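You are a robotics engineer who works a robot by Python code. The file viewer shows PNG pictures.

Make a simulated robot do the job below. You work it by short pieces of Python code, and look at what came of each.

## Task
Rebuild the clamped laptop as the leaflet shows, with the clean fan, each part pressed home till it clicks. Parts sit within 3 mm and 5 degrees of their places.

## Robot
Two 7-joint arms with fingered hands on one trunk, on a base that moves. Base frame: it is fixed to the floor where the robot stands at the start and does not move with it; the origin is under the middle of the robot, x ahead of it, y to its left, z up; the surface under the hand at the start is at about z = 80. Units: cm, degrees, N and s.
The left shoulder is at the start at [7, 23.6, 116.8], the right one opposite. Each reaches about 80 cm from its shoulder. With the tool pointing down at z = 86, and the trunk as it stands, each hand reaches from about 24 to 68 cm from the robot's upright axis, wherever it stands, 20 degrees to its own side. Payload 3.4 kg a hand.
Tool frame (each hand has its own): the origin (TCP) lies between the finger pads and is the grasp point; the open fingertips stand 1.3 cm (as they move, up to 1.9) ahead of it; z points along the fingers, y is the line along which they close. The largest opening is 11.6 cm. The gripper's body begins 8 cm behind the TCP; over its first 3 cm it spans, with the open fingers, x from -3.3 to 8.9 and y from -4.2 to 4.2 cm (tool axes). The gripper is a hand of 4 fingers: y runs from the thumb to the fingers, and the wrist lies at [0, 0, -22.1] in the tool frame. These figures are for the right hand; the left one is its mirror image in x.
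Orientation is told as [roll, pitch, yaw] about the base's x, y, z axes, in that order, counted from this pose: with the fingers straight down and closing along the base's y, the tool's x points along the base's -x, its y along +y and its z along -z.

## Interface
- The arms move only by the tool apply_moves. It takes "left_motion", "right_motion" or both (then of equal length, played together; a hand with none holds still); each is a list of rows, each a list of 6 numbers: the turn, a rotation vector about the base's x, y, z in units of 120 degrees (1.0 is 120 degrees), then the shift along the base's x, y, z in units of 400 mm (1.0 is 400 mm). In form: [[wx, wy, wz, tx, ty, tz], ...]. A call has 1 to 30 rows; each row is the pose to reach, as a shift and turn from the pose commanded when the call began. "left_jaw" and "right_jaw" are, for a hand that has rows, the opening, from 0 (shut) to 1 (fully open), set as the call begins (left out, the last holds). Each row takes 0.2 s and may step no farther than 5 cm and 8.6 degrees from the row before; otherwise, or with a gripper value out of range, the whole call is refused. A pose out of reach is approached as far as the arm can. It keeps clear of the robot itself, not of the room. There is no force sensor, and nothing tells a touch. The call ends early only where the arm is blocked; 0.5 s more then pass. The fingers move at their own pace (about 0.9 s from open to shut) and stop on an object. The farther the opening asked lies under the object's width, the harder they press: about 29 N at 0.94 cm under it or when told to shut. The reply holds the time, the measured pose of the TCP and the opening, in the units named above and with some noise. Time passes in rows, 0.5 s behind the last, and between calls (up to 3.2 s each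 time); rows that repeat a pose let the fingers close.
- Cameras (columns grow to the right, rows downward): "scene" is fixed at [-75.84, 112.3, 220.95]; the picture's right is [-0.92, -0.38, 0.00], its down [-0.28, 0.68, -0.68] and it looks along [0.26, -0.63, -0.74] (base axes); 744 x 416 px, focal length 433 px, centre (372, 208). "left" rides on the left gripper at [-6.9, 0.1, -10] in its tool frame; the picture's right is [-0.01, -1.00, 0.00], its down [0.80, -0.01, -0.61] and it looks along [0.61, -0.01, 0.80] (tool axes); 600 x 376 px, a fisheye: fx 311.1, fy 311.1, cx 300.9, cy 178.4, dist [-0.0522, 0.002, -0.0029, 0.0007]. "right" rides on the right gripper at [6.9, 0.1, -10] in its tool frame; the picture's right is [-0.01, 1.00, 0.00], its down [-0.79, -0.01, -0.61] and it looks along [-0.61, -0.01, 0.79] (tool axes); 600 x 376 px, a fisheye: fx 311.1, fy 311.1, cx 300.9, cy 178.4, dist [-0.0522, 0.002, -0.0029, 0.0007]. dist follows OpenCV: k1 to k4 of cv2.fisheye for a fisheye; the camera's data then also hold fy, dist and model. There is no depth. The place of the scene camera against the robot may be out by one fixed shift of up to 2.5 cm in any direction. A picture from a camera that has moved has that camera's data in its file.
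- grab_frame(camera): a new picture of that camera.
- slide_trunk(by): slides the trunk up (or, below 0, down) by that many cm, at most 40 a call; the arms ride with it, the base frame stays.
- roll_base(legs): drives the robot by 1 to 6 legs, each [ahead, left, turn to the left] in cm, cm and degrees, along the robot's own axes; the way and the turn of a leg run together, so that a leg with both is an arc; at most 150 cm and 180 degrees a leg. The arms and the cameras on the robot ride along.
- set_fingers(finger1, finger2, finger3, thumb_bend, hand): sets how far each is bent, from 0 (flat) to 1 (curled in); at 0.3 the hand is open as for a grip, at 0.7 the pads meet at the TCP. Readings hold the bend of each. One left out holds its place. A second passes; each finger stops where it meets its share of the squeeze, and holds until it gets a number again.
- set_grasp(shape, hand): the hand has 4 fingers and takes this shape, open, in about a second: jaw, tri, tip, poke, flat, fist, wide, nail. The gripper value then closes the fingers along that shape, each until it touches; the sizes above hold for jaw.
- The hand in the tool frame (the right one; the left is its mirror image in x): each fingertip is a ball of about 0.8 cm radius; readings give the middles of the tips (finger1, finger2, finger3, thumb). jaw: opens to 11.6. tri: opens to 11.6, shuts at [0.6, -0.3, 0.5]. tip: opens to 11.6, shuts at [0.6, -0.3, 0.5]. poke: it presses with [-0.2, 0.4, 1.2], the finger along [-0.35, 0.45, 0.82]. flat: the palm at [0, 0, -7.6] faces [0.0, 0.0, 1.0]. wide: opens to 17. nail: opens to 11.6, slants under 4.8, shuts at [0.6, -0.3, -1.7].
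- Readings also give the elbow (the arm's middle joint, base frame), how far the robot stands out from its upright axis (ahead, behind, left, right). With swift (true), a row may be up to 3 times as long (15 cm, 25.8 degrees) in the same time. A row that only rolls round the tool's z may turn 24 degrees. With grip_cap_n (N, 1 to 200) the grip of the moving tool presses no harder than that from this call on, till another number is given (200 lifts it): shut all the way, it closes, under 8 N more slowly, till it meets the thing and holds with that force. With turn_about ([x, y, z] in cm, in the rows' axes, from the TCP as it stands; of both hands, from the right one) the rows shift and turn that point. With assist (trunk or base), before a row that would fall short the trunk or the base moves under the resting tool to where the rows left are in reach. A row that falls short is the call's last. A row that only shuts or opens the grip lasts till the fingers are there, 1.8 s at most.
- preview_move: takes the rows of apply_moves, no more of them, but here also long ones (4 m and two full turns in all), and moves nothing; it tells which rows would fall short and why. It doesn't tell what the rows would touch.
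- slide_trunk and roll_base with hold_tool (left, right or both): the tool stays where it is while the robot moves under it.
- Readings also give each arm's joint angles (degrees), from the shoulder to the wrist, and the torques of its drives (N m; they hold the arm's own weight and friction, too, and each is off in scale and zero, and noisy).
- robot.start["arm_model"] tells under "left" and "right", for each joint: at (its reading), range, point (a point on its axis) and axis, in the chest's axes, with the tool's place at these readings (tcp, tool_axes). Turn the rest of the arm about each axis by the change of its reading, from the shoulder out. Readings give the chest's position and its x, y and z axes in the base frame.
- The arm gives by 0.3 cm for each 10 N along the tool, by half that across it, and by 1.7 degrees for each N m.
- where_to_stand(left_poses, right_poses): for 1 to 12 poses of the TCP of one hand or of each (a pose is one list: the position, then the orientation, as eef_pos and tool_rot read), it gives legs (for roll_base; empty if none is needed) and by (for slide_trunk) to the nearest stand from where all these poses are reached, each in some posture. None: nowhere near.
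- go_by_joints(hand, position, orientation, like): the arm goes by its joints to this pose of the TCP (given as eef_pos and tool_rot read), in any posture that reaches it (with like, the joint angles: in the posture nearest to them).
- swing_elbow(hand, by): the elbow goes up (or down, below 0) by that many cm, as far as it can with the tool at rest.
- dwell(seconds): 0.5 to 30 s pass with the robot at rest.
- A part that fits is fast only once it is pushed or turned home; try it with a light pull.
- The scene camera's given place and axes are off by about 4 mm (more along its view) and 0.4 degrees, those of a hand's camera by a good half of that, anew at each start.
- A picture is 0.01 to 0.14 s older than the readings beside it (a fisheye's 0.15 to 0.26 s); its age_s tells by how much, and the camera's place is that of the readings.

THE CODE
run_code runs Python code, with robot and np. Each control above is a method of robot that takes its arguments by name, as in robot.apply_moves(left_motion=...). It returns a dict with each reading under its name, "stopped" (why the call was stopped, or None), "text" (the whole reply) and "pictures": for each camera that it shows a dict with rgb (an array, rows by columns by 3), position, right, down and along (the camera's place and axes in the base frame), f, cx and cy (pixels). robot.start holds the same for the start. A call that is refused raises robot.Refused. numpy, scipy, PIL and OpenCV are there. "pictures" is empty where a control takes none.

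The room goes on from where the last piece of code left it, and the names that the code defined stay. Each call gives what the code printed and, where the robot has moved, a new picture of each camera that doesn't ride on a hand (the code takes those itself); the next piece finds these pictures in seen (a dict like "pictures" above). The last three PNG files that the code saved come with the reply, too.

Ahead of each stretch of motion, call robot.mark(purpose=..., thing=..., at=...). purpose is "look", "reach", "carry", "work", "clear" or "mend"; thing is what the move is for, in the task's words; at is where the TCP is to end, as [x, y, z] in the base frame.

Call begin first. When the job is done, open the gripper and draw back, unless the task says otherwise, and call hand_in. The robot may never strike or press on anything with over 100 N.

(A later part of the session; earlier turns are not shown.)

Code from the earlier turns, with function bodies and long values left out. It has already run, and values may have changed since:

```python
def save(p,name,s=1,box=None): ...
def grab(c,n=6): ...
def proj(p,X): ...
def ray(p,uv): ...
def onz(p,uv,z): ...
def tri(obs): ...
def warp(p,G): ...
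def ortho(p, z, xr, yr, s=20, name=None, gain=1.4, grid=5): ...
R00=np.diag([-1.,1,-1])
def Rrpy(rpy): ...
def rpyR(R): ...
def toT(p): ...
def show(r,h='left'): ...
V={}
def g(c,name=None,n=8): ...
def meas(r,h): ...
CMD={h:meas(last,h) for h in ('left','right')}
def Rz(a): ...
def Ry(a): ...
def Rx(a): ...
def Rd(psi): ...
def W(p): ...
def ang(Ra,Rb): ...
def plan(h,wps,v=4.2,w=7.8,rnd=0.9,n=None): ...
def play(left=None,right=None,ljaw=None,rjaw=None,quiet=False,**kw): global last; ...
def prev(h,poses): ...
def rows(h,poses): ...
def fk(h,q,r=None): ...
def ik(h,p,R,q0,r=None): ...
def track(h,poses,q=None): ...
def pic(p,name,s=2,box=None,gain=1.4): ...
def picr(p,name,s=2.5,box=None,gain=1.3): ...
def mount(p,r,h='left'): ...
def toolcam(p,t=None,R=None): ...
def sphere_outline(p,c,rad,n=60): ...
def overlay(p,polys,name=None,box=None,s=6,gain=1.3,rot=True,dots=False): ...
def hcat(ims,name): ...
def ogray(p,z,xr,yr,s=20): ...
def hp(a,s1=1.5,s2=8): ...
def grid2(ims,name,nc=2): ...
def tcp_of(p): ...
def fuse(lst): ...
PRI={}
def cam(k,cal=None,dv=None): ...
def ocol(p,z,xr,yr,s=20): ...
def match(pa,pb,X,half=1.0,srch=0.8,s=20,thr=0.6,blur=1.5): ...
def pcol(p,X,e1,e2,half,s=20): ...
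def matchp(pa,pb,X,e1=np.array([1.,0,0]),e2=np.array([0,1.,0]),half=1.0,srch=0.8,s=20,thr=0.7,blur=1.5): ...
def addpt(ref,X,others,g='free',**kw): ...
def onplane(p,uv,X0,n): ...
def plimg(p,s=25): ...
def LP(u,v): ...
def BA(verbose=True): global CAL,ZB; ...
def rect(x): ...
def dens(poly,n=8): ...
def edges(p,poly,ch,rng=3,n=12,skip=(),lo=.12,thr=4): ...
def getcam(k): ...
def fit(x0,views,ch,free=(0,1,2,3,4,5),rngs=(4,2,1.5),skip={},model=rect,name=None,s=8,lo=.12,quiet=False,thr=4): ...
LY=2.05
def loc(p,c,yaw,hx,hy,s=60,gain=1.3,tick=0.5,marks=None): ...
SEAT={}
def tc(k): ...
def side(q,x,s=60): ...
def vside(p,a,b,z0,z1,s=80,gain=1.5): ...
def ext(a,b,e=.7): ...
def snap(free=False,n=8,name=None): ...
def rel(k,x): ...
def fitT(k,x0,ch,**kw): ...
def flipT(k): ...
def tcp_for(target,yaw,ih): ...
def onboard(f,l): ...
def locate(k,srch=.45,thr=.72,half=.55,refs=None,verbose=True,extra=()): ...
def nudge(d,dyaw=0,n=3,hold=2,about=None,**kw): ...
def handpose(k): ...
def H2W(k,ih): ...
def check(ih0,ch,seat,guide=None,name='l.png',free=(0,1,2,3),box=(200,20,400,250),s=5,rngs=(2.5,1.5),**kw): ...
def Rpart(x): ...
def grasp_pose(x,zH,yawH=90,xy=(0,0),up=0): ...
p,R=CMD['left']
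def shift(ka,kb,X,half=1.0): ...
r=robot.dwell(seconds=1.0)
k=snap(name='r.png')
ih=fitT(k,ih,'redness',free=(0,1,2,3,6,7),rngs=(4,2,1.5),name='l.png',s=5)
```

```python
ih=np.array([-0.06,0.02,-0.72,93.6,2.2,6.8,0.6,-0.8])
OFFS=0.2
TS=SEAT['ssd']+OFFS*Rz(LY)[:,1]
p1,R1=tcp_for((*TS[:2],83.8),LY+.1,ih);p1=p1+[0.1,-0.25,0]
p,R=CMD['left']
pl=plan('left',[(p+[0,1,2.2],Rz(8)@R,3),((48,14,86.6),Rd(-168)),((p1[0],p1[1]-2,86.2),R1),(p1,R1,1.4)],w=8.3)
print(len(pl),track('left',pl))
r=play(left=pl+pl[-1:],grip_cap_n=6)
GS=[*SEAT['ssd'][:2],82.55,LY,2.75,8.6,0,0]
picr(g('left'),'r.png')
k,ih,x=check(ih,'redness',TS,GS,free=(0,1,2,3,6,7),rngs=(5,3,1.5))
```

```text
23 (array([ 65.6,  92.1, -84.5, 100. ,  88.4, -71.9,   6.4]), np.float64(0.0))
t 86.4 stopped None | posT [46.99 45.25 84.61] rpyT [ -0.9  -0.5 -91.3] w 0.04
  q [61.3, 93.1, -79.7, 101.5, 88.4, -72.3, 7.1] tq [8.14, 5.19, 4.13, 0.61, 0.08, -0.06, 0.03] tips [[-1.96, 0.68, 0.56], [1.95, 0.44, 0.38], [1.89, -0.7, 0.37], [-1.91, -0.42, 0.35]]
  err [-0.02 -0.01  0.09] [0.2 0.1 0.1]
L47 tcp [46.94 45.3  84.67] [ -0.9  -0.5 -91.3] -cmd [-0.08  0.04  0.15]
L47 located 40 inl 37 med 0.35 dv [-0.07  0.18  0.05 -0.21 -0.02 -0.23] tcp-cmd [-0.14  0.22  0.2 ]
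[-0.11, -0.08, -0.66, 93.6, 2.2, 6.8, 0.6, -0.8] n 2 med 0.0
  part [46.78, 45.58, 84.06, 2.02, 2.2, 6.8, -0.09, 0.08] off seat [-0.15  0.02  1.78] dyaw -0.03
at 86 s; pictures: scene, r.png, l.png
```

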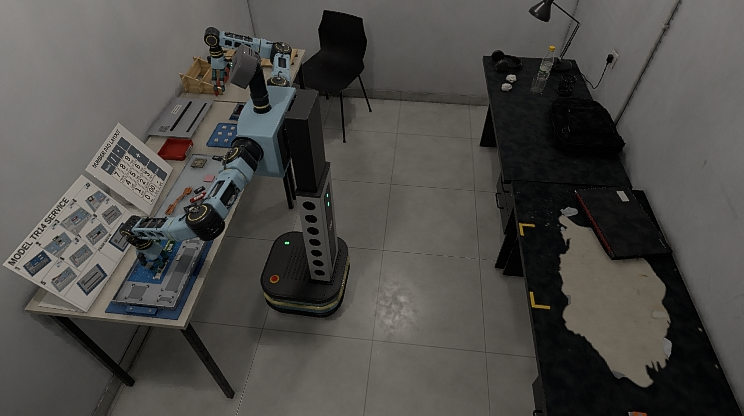

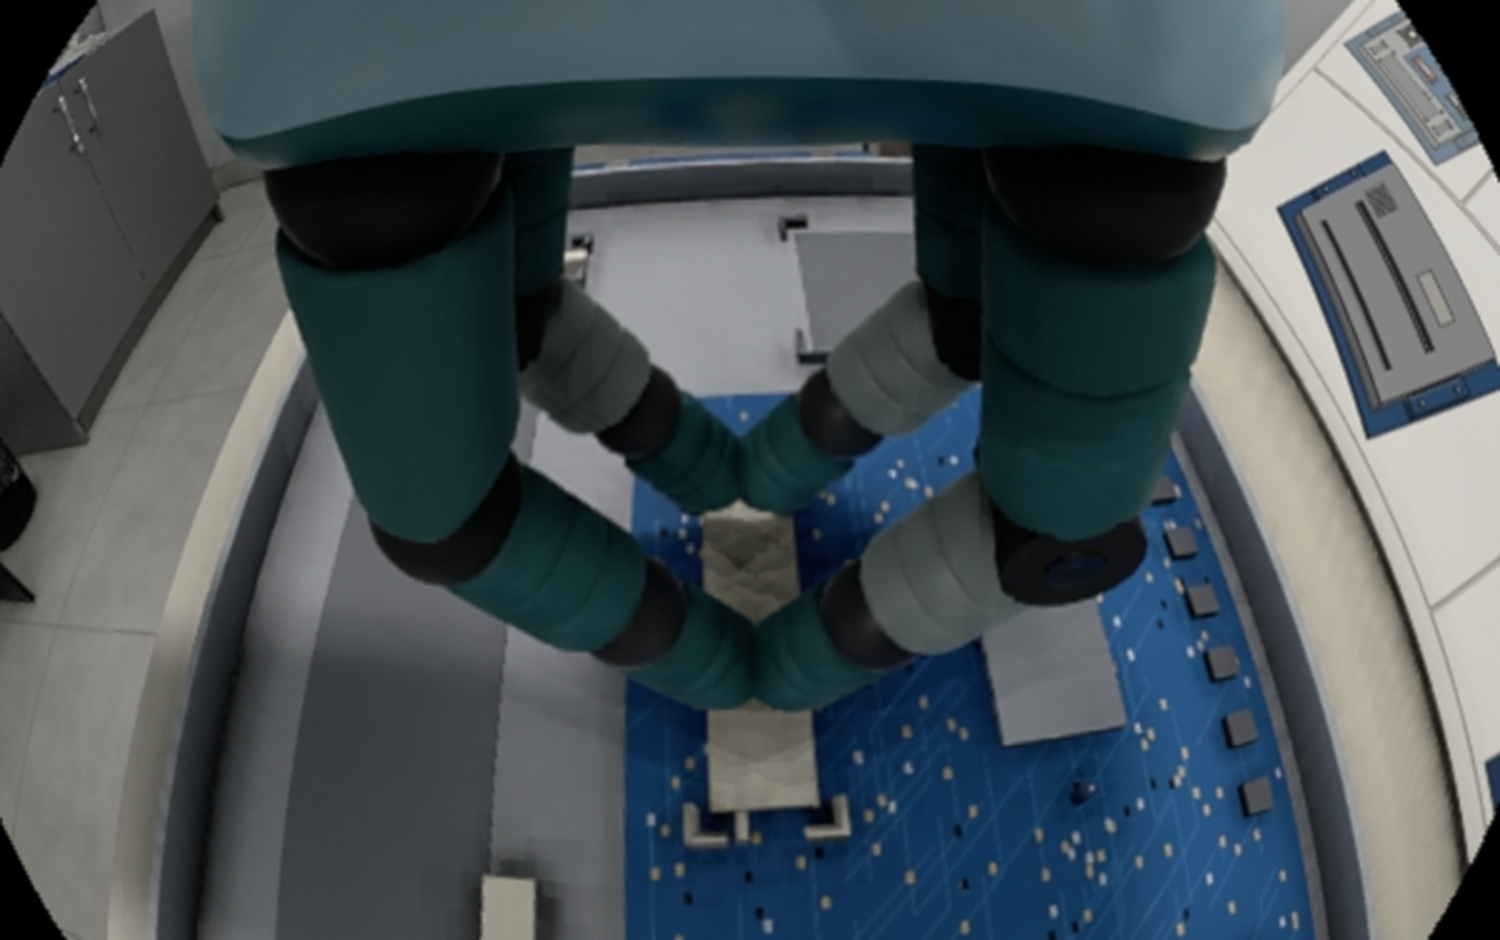

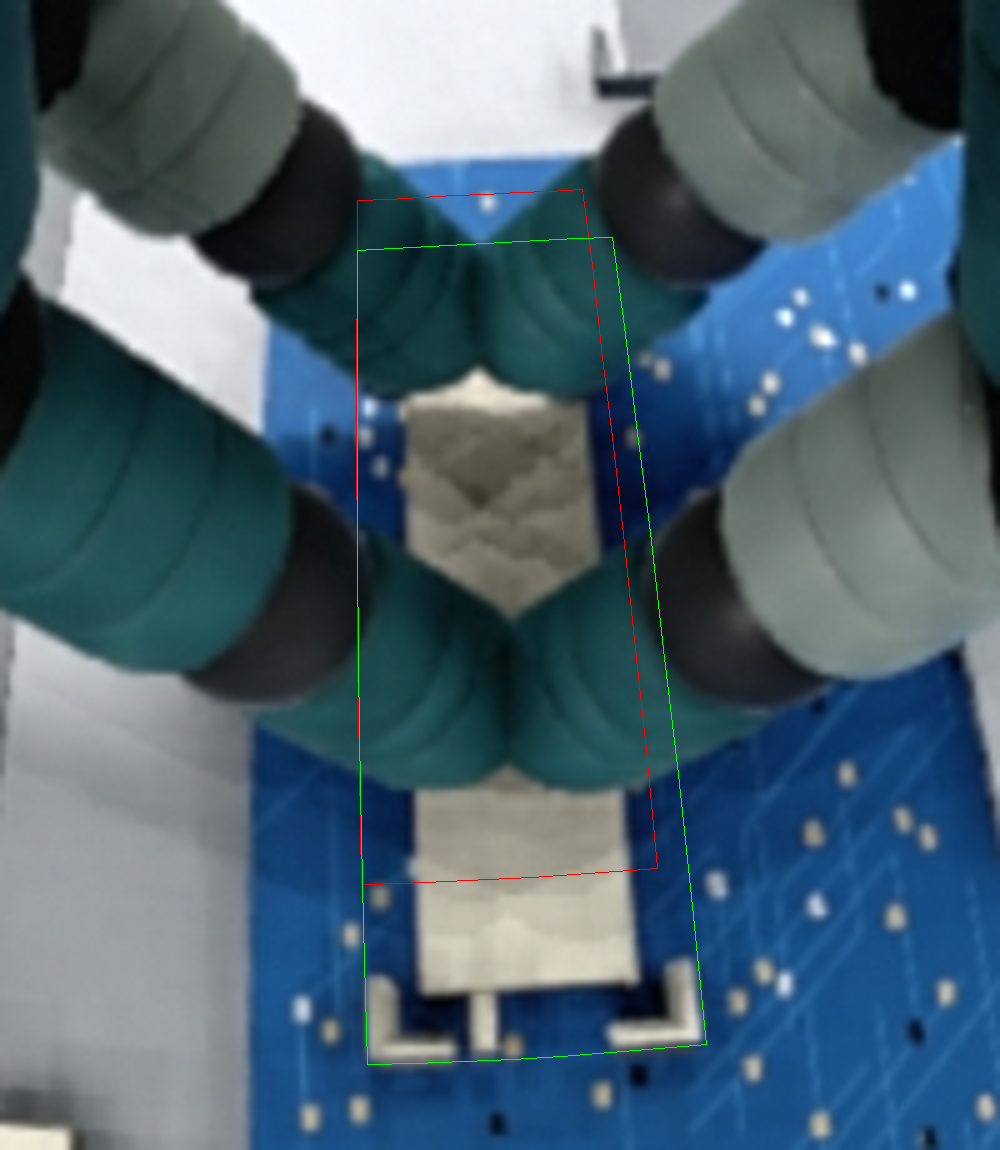

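```python
g('scene','S2',20);g('right','R3',8)
ortho(V['S2'],80.8,(25,75),(-30,65),15,'s.png',gain=1.7)
ortho(V['R3'],80.8,(35,75),(-30,45),18,'r.png',gain=1.5)
save(dict(rgb=np.clip(V['S2']['rgb']*1.7,0,255)),'l.png',6,(90,130,260,300))
```

```text
at 86 s; pictures: s.png, r.png, l.png
```

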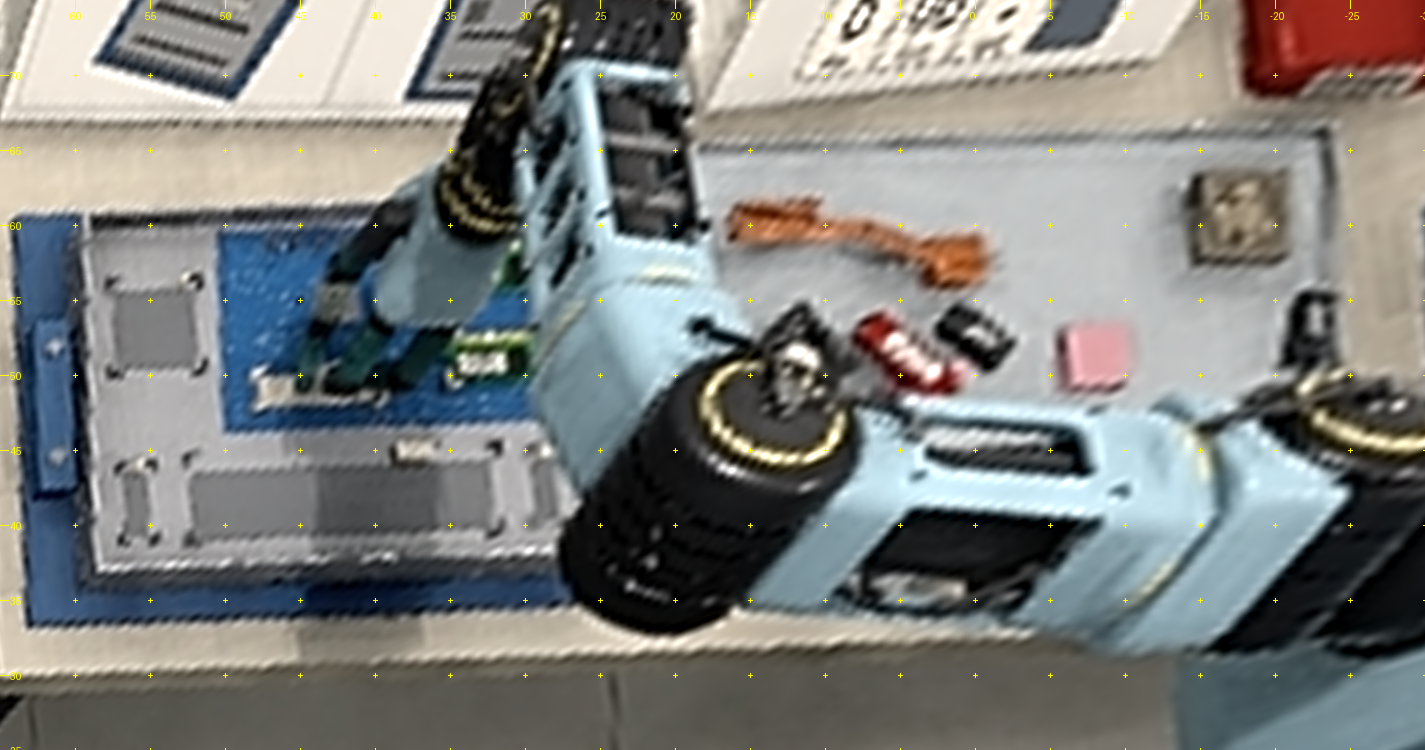

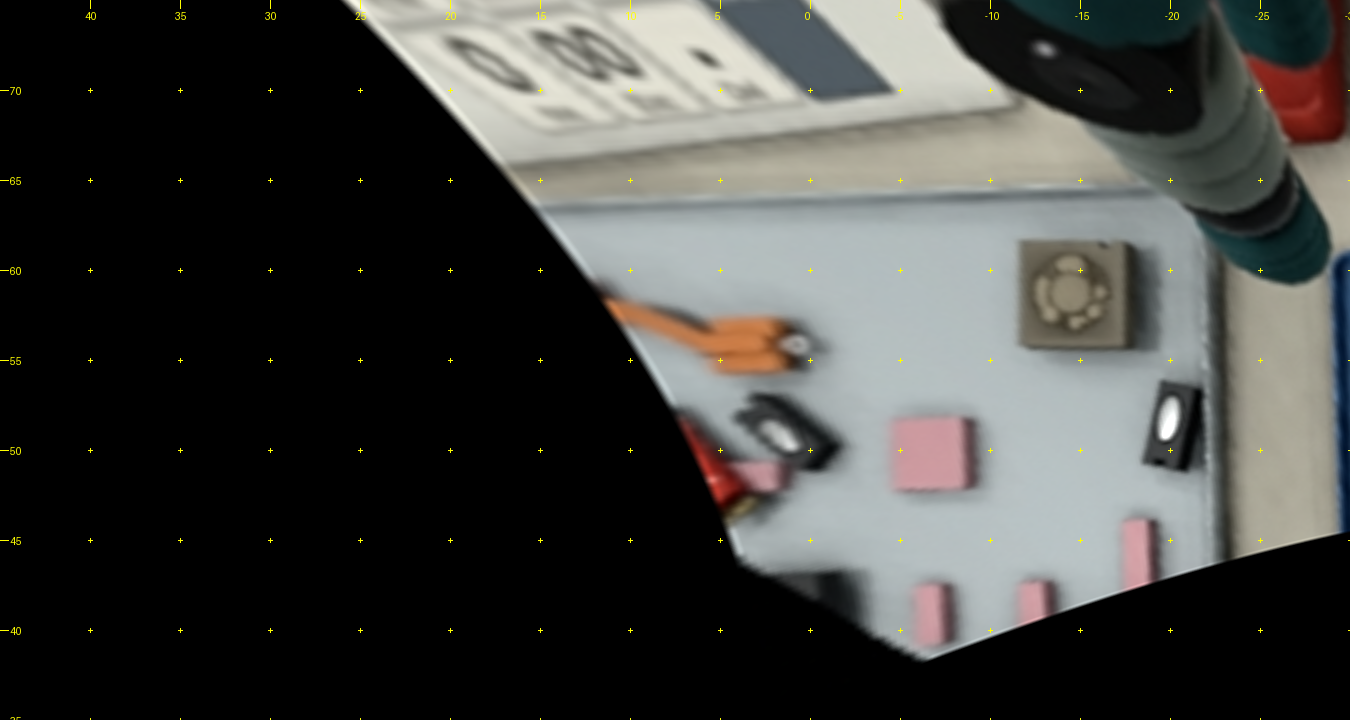

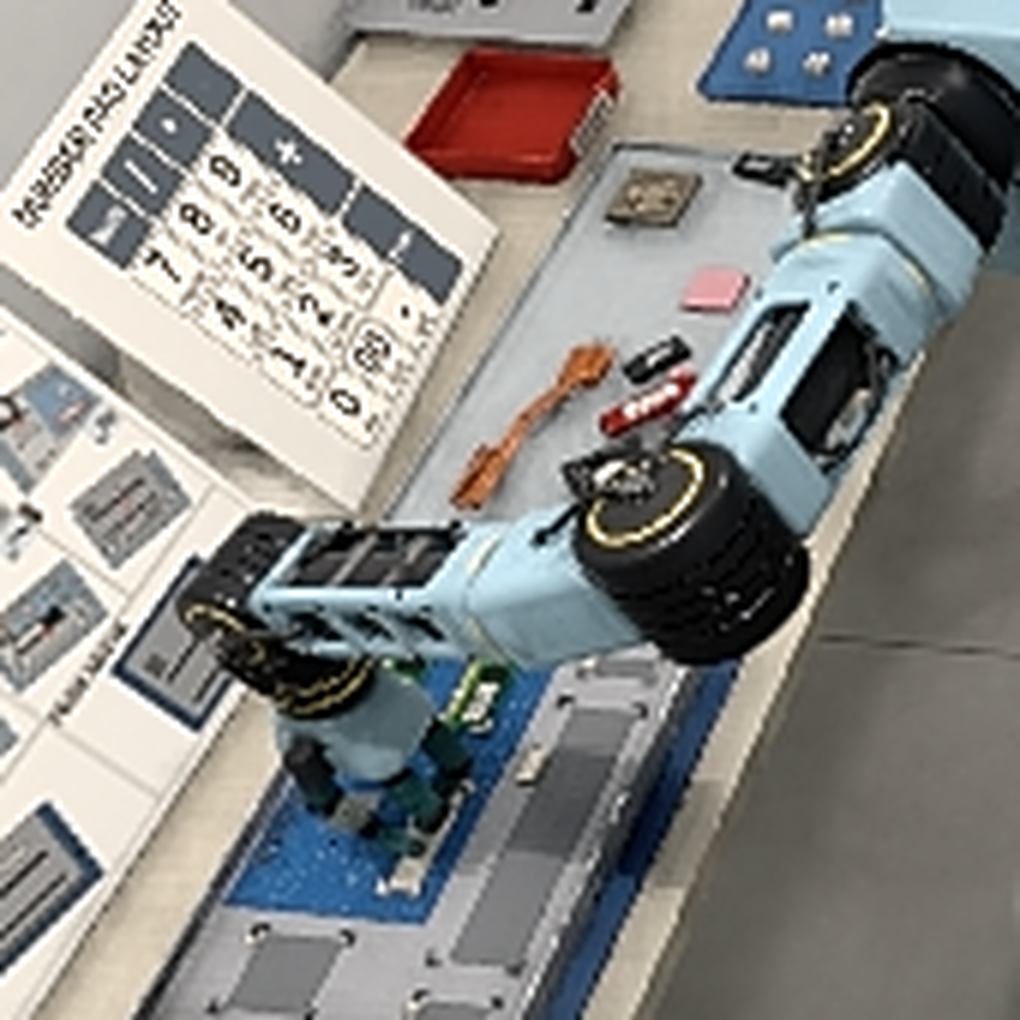

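```python
robot.mark(purpose='mend',thing='SSD',at=W((49.5,6.3,83)))
p,R=CMD['left']
pl=plan('left',[(p+[0,-1.5,3],R,3),((49.5,6.3,87.5),Rd(-140))])
r=play(left=pl+pl[-1:],ljaw=4.5/11.6)
k=snap(name='r.png')
ortho(cam(k),81.5,(42,60),(-4,18),50,'l.png',grid=1)
```

```text
t 90.0 stopped None | posT [49.39  6.4  87.42] rpyT [-1.000e-01  2.000e-01 -1.399e+02] w 4.51
  q [72.3, 40.0, -84.6, 116.2, 74.9, -90.6, 25.4] tq [13.85, 0.84, 4.05, 2.3, 0.14, 0.0, -0.1] tips [[-1.84, 2.98, 0.35], [1.91, 3.03, 0.49], [1.93, -3.02, 0.51], [-1.94, -3.07, 0.54]]
  err [-0.11  0.1  -0.08] [ 0.2 -0.1  0.1]
L48 tcp [49.4   6.43 87.41] [  -0.     0.2 -139.9] -cmd [-0.1   0.13 -0.09]
at 90 s; pictures: scene, r.png, l.png
```

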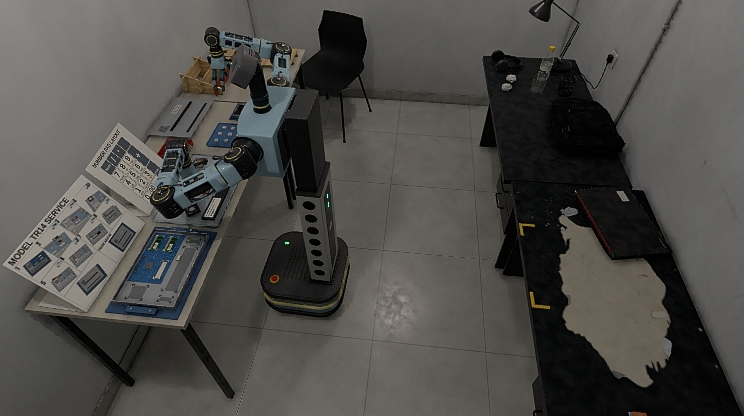

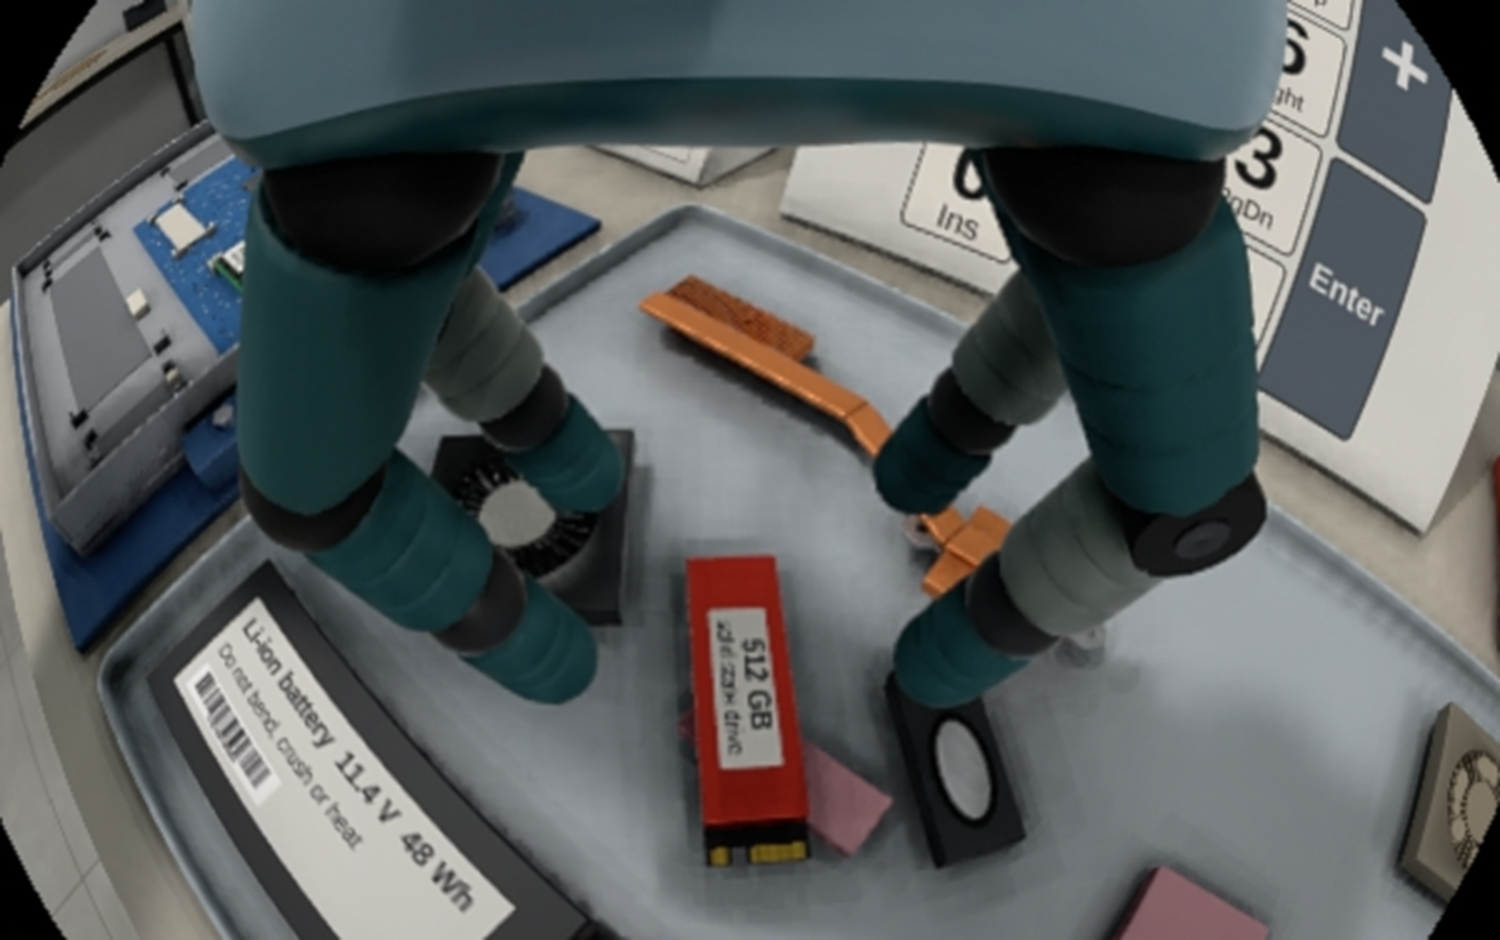

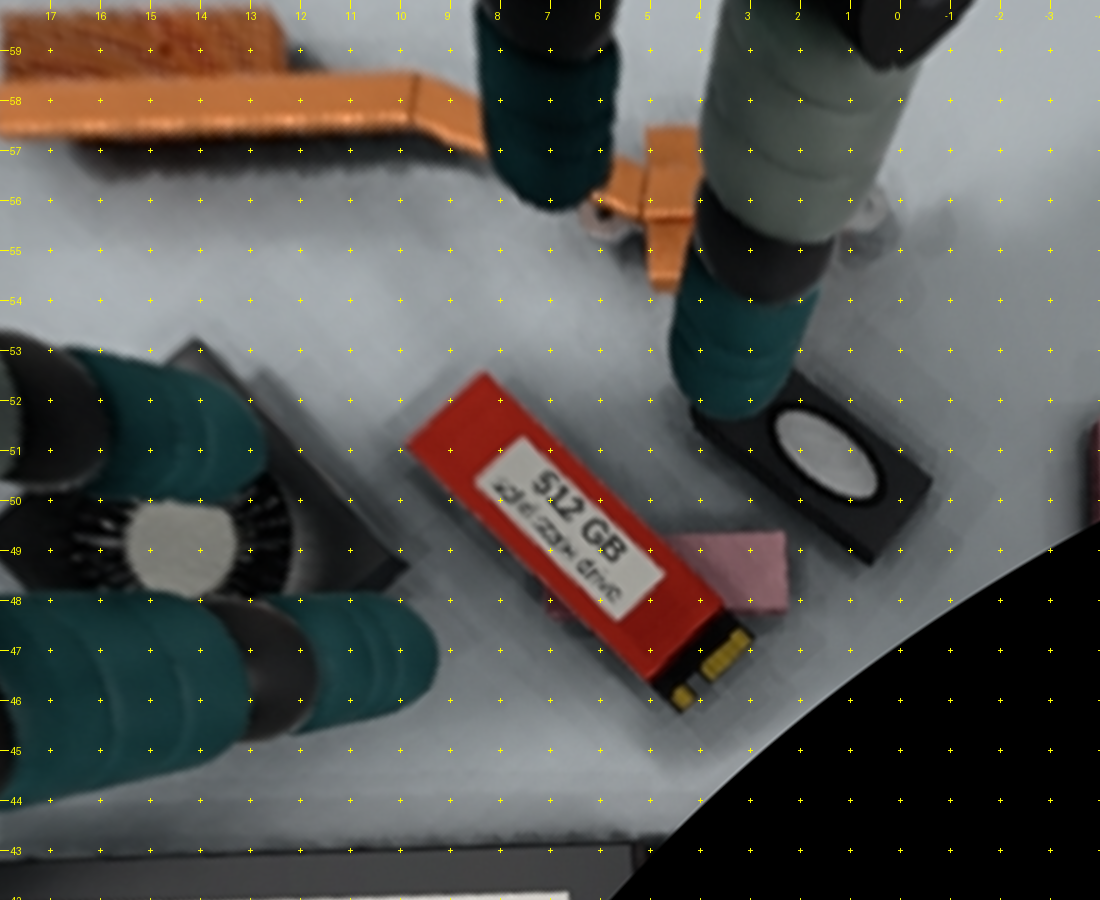

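```python
k=snap()
xs=fit([49.3,6.5,81.75,-45,2.2,6.8,0,0],[k],'redness',free=(0,1,2,3,6,7),rngs=(6,4,2,1.5),name='l.png',s=6)
print(np.round(rect(xs),2))
xs2=fit([49.3,6.5,81.75,-45,2.2,6.8,0,0],[k],'redness',free=(0,1,2,3),rngs=(6,4,2,1.5))
xf=fit([48.8,13.8,82.0,-49,6,6,0,0],['L1','L4','L5',k],'dark',free=(0,1,2,3,4,5,6,7),rngs=(4,3,1.5),name='r.png',s=4.5)
print(np.round(rect(xf),2))
xk=fit([50.7,1.6,81.3,50,4.5,2,0,0],['L1','L5',k,'L6'],'dark',free=(0,1,2,3,4,5),rngs=(4,3,1.5),name='s.png',s=5)
```

```text
L49 tcp [49.4   6.43 87.41] [  -0.     0.2 -139.9] -cmd [-0.1   0.13 -0.09]
[49.44, 6.64, 81.76, -44.11, 2.2, 6.8, -2.67, 4.01] n 48 med 0.09
[[52.59  8.32 81.52]
 [47.86  3.44 81.84]
 [46.29  4.97 81.99]
 [51.02  9.85 81.67]
 [52.59  8.32 81.52]]
[49.52, 6.72, 81.45, -44.15, 2.2, 6.8, 0.0, 0.0] n 48 med 0.19
[48.83, 13.87, 81.94, -48.11, 5.78, 5.78, 0.11, -0.28] n 102 med 0.1
[[52.91 13.64 81.96]
 [48.61  9.79 81.95]
 [44.75 14.09 81.92]
 [49.05 17.95 81.93]
 [52.91 13.64 81.96]]
[50.81, 1.47, 81.17, 51.55, 4.69, 2.18, 0.0, 0.0] n 123 med 0.19
at 90 s; pictures: l.png, r.png, s.png
```

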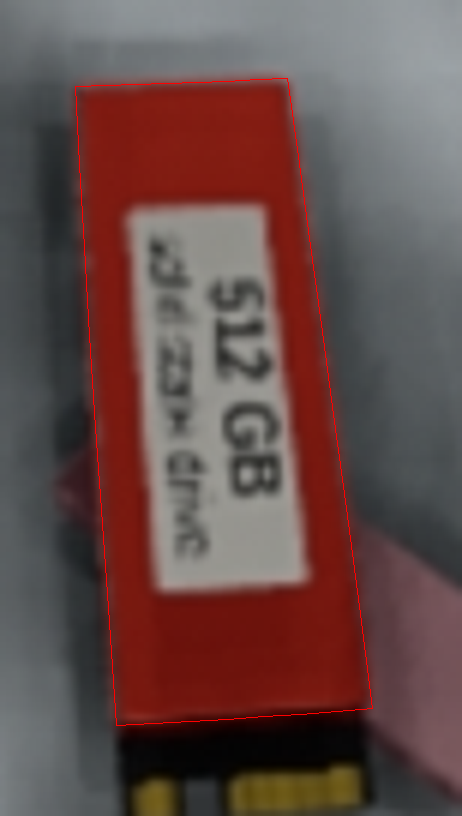

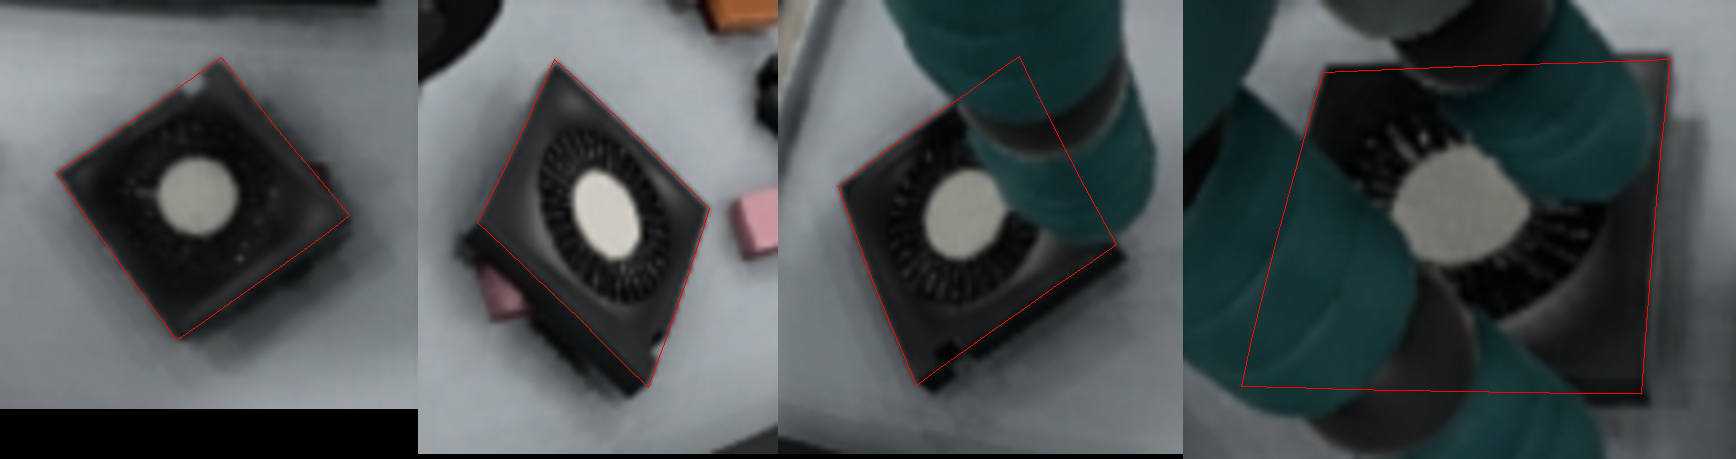

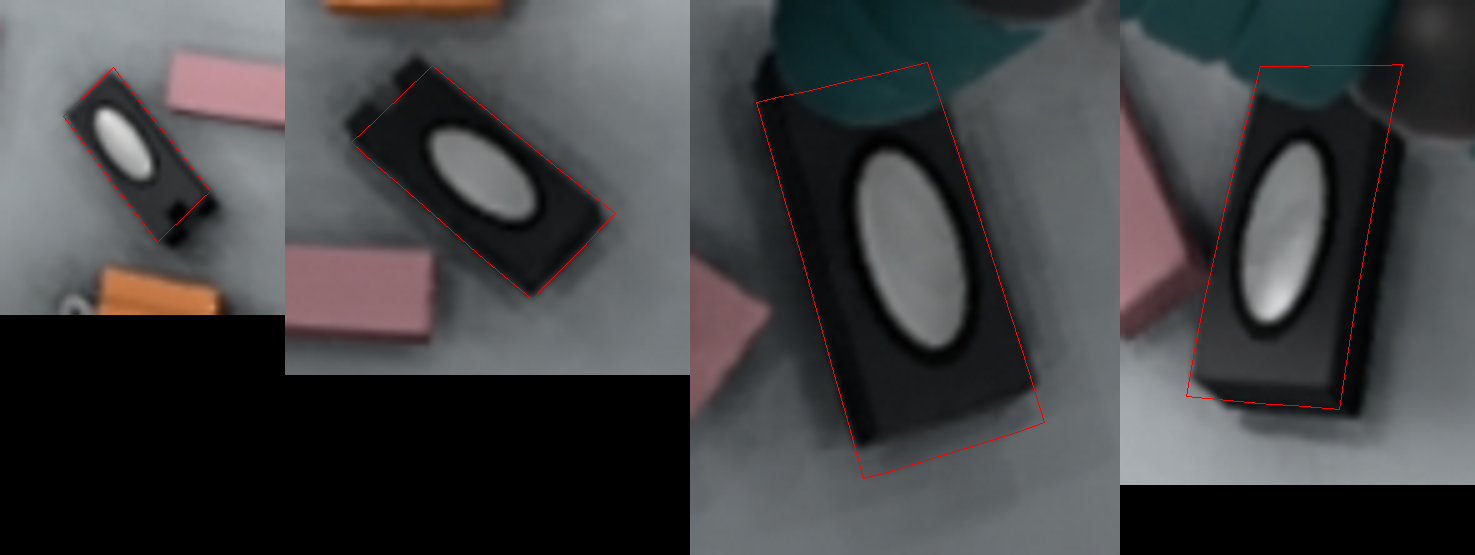

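```python
def pinch_pose(x,depth,pitch=-20,u=0.0,up=0,yawH=90,px=-1.9,pz=-0.42):
    Rp=Rpart(x);RH=Rp@Rz(-yawH)@Ry(pitch)
    pt=np.array(x[:3])+Rp@Rz(-yawH)@np.array([u,0,-depth])+[0,0,up]
    return pt-RH@np.array([px,0,pz]),RH@R00
pg,Rg=pinch_pose(xs,0.2,up=1.7)
pl=plan('left',[(pg+[0,0,1],Rg,2),(pg,Rg,1)],rnd=.6)
print(len(pl),track('left',pl),pg)
r=play(left=pl+pl[-1:],ljaw=3.3/11.6);print(r['left_bend'])
k=snap(name='r.png')
xs1=fit(xs,[k],'redness',free=(0,1,2,3,6,7),rngs=(5,3,1.5),name='l.png',s=6)
xs2=fit(xs,[k,'L49'],'redness',free=(0,1,2,3,6,7),rngs=(5,3,1.5))
```

```text
6 (array([ 64.2,  40.5, -79.7, 100.8,  92.7, -85.2,  13.7]), np.float64(0.0)) [48.37164469  5.45250017 84.3734109 ]
t 91.5 stopped None | posT [48.28  5.59 84.45] rpyT [  -4.1  -22.5 -132.9] w 3.04
  q [63.9, 40.9, -79.4, 102.1, 92.2, -85.2, 14.3] tq [14.35, 1.28, 3.93, 3.07, 0.32, 0.13, -0.07] tips [[-1.87, 2.39, 0.48], [1.92, 2.47, 0.5], [1.94, -2.36, 0.5], [-1.95, -2.41, 0.49]]
  err [-0.1   0.13  0.08] [-0.1 -0.2 -0.2]
[0.59, 0.58, 0.59, 0.6]
L50 tcp [48.22  5.53 84.47] [  -4.   -22.4 -133. ] -cmd [-0.15  0.07  0.09]
[49.25, 6.55, 81.68, -44.28, 2.2, 6.8, -0.06, 3.4] n 48 med 0.04
[49.36, 6.59, 82.01, -43.7, 2.2, 6.8, -4.38, 5.01] n 69 med 0.19
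at 92 s; pictures: scene, r.png, l.png
```

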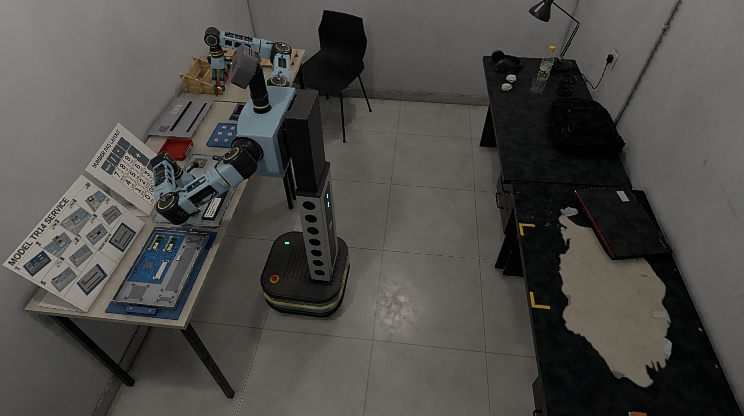

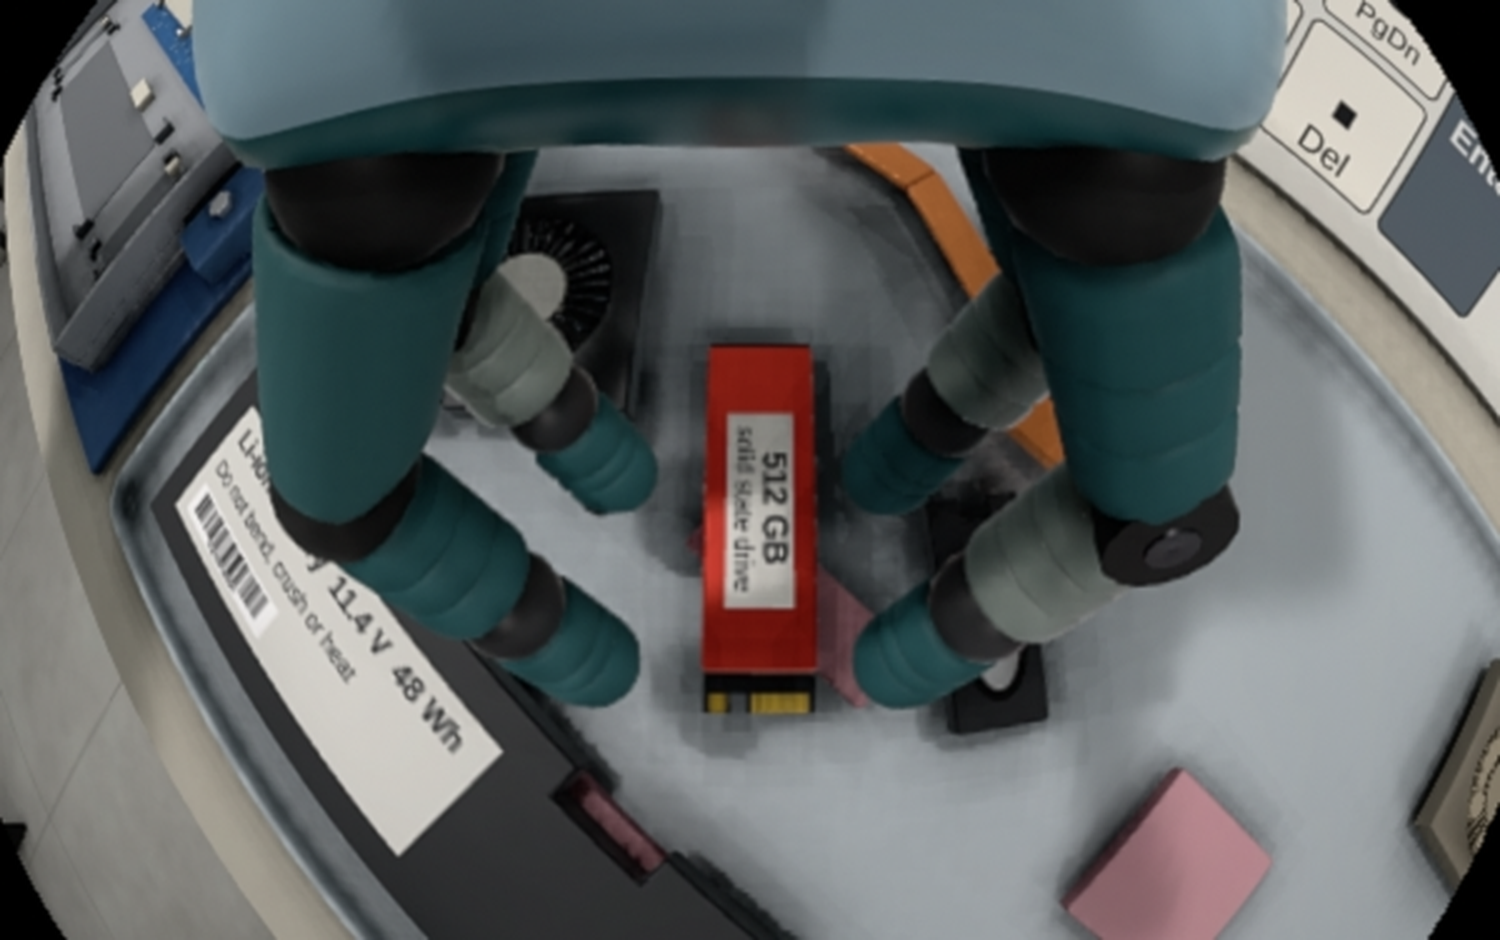

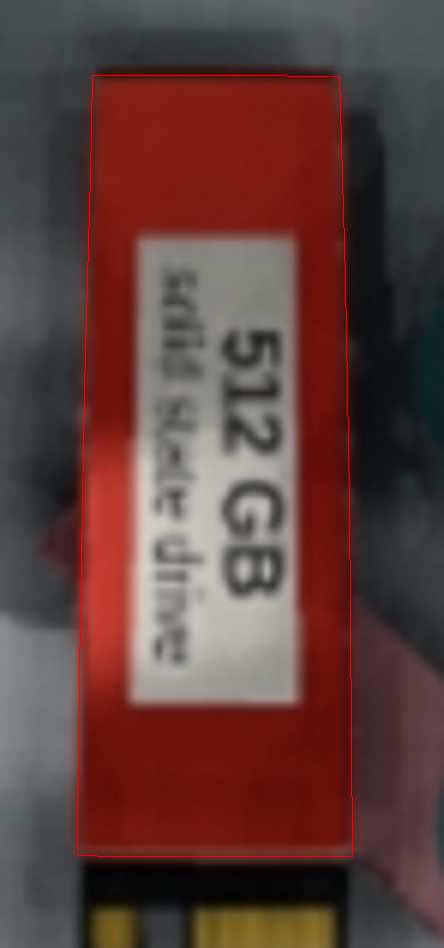

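```python
xs=xs1.copy();xs[6]=-0.8
pg,Rg=pinch_pose(xs,0.22,pitch=-21.5,pz=-0.47,u=0.0)
e=PRI[k][0]-CMD['left'][0];print(pg,e)
pl=plan('left',[(pg-e+[0,0,.8],Rg,.8),(pg-e,Rg,.5)],rnd=.5)
r=play(left=pl+pl[-1:])
k=snap(name='r.png')
def pinch_state(ih,px=-1.9,pz=-0.45):
    # where the pinch point lies in the part's own axes, from the middle of its top
    return np.round(Rpart(ih).T@(np.array([px,0,pz])-ih[:3]),2)
ih=fitT(k,[-1.82,0,-0.25,90,2.2,6.8,21.5,0],'redness',free=(0,1,2,3,6,7),rngs=(6,3,1.5),name='l.png',s=6)
print(pinch_state(ih))
```

```text
[48.18528691  5.3753182  82.61863031] [-0.15256648  0.07478083  0.09268923]
t 92.6 stopped None | posT [48.23  5.35 82.74] rpyT [  -3.7  -22.  -133.2] w 3.07
  q [62.4, 40.4, -80.3, 101.2, 90.1, -83.3, 13.6] tq [11.5, 0.82, 2.73, 1.83, 0.05, -0.2, -0.01] tips [[-1.87, 2.39, 0.48], [1.91, 2.4, 0.58], [1.94, -2.36, 0.5], [-1.95, -2.41, 0.49]]
  err [-0.11  0.05  0.21] [ 0.2 -0.2 -0.3]
L51 tcp [48.15  5.38 82.74] [  -3.6  -22.  -133.2] -cmd [-0.19  0.07  0.21]
[-1.82, 0.03, -0.34, 90.33, 2.2, 6.8, 21.07, -0.43] n 48 med 0.09
[-0.03  0.04 -0.13]
at 93 s; pictures: scene, r.png, l.png
```

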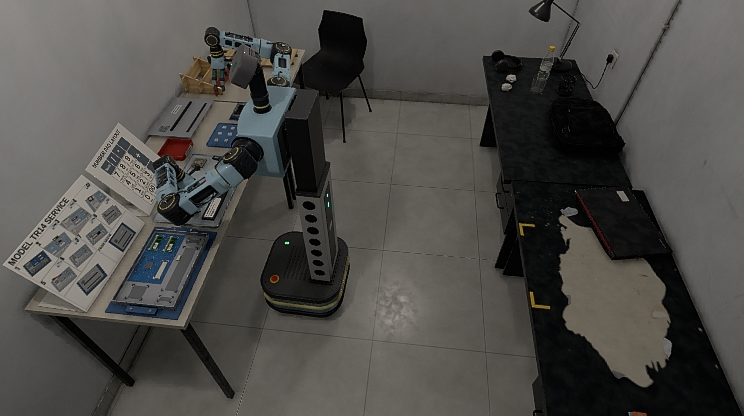

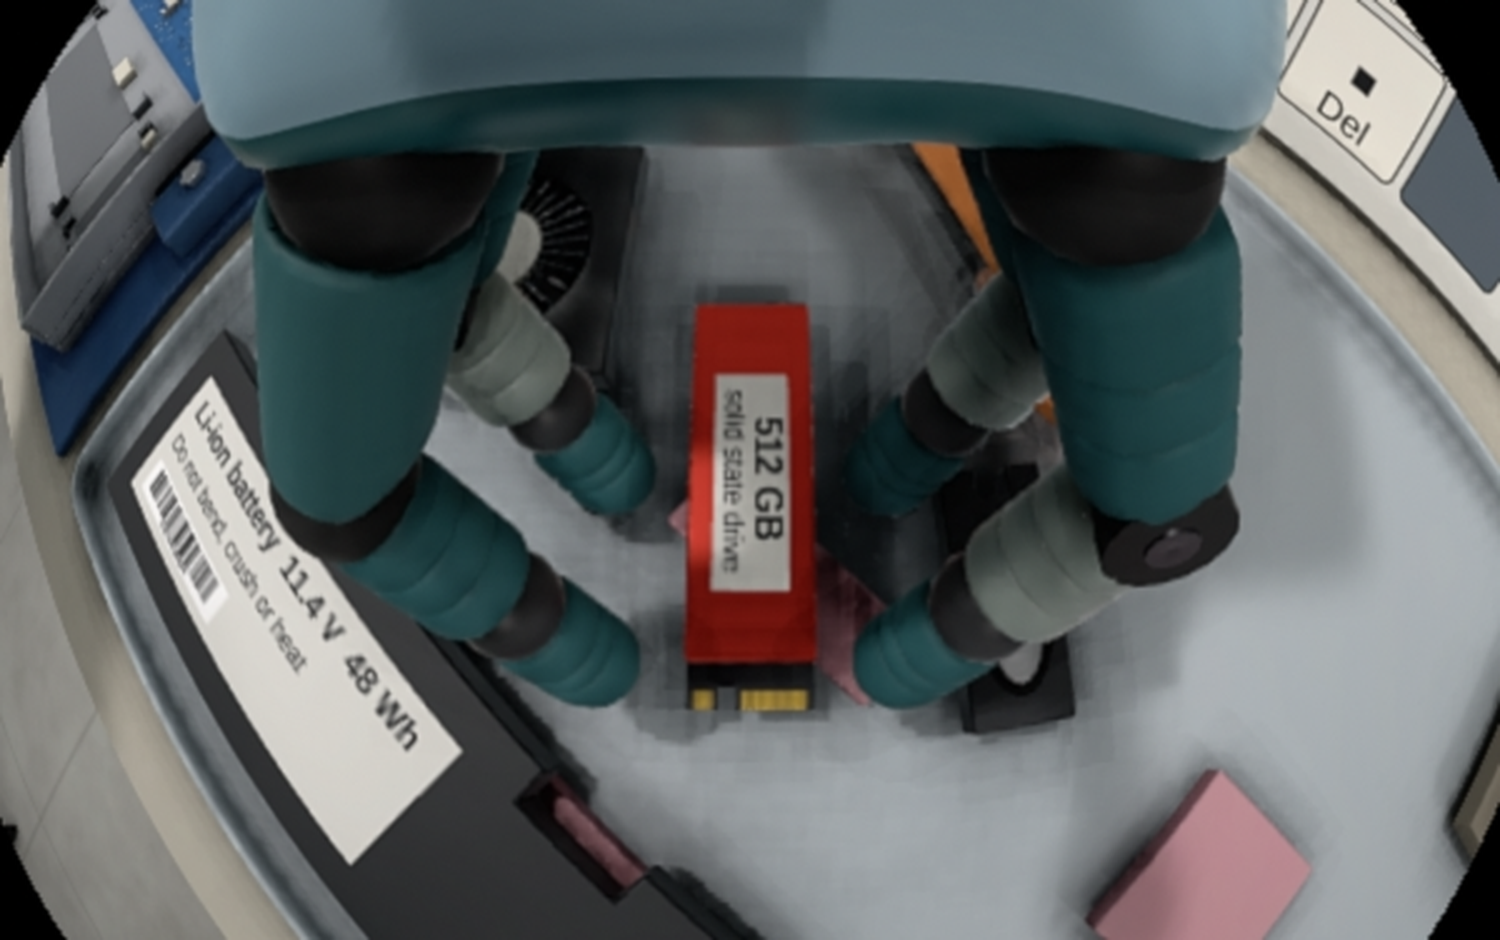

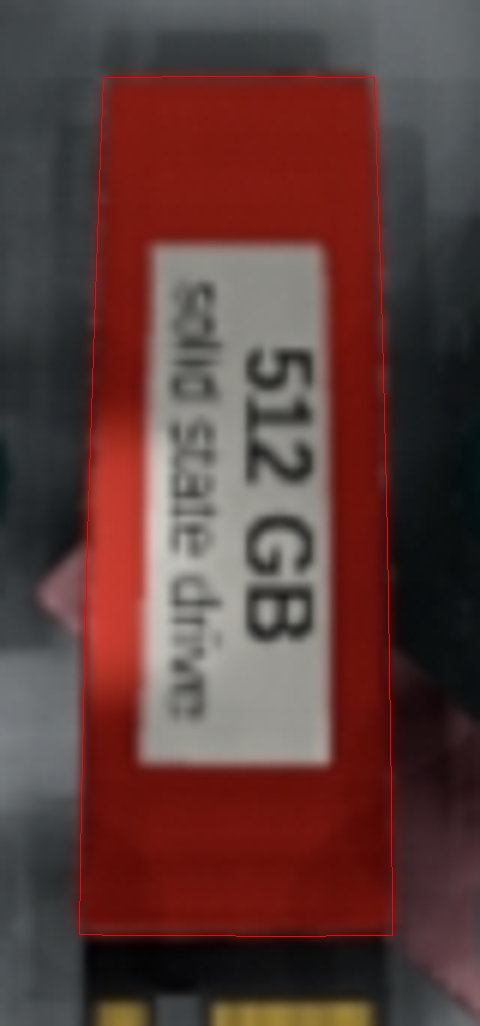

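```python
r=robot.set_fingers(finger2=0.68,finger3=0.68,hand='left');last=r;show(r);print(r['left_bend'])
k=snap(name='r.png')
ih=fitT(k,ih,'redness',free=(0,1,2,3,6,7),rngs=(5,3,1.5),name='l.png',s=6)
print(pinch_state(ih))
```

```text
t 94.0 stopped None | posT [48.23  5.35 82.71] rpyT [  -3.6  -21.9 -133.2] w 3.28
  q [62.4, 40.4, -80.3, 101.2, 90.0, -83.2, 13.5] tq [12.75, 1.47, 2.84, 1.98, 0.0, -0.23, 0.12] tips [[-1.87, 2.39, 0.48], [1.88, 2.41, 0.42], [1.9, -1.69, 0.65], [-1.95, -2.41, 0.49]]
[0.59, 0.59, 0.63, 0.6]
L52 tcp [48.27  5.3  82.71] [  -3.6  -22.  -133.2] -cmd [-0.07  0.    0.19]
[-1.77, 0.04, -0.23, 90.52, 2.2, 6.8, 22.87, -3.47] n 48 med 0.1
[-0.06  0.04 -0.25]
at 94 s; pictures: scene, r.png, l.png
```

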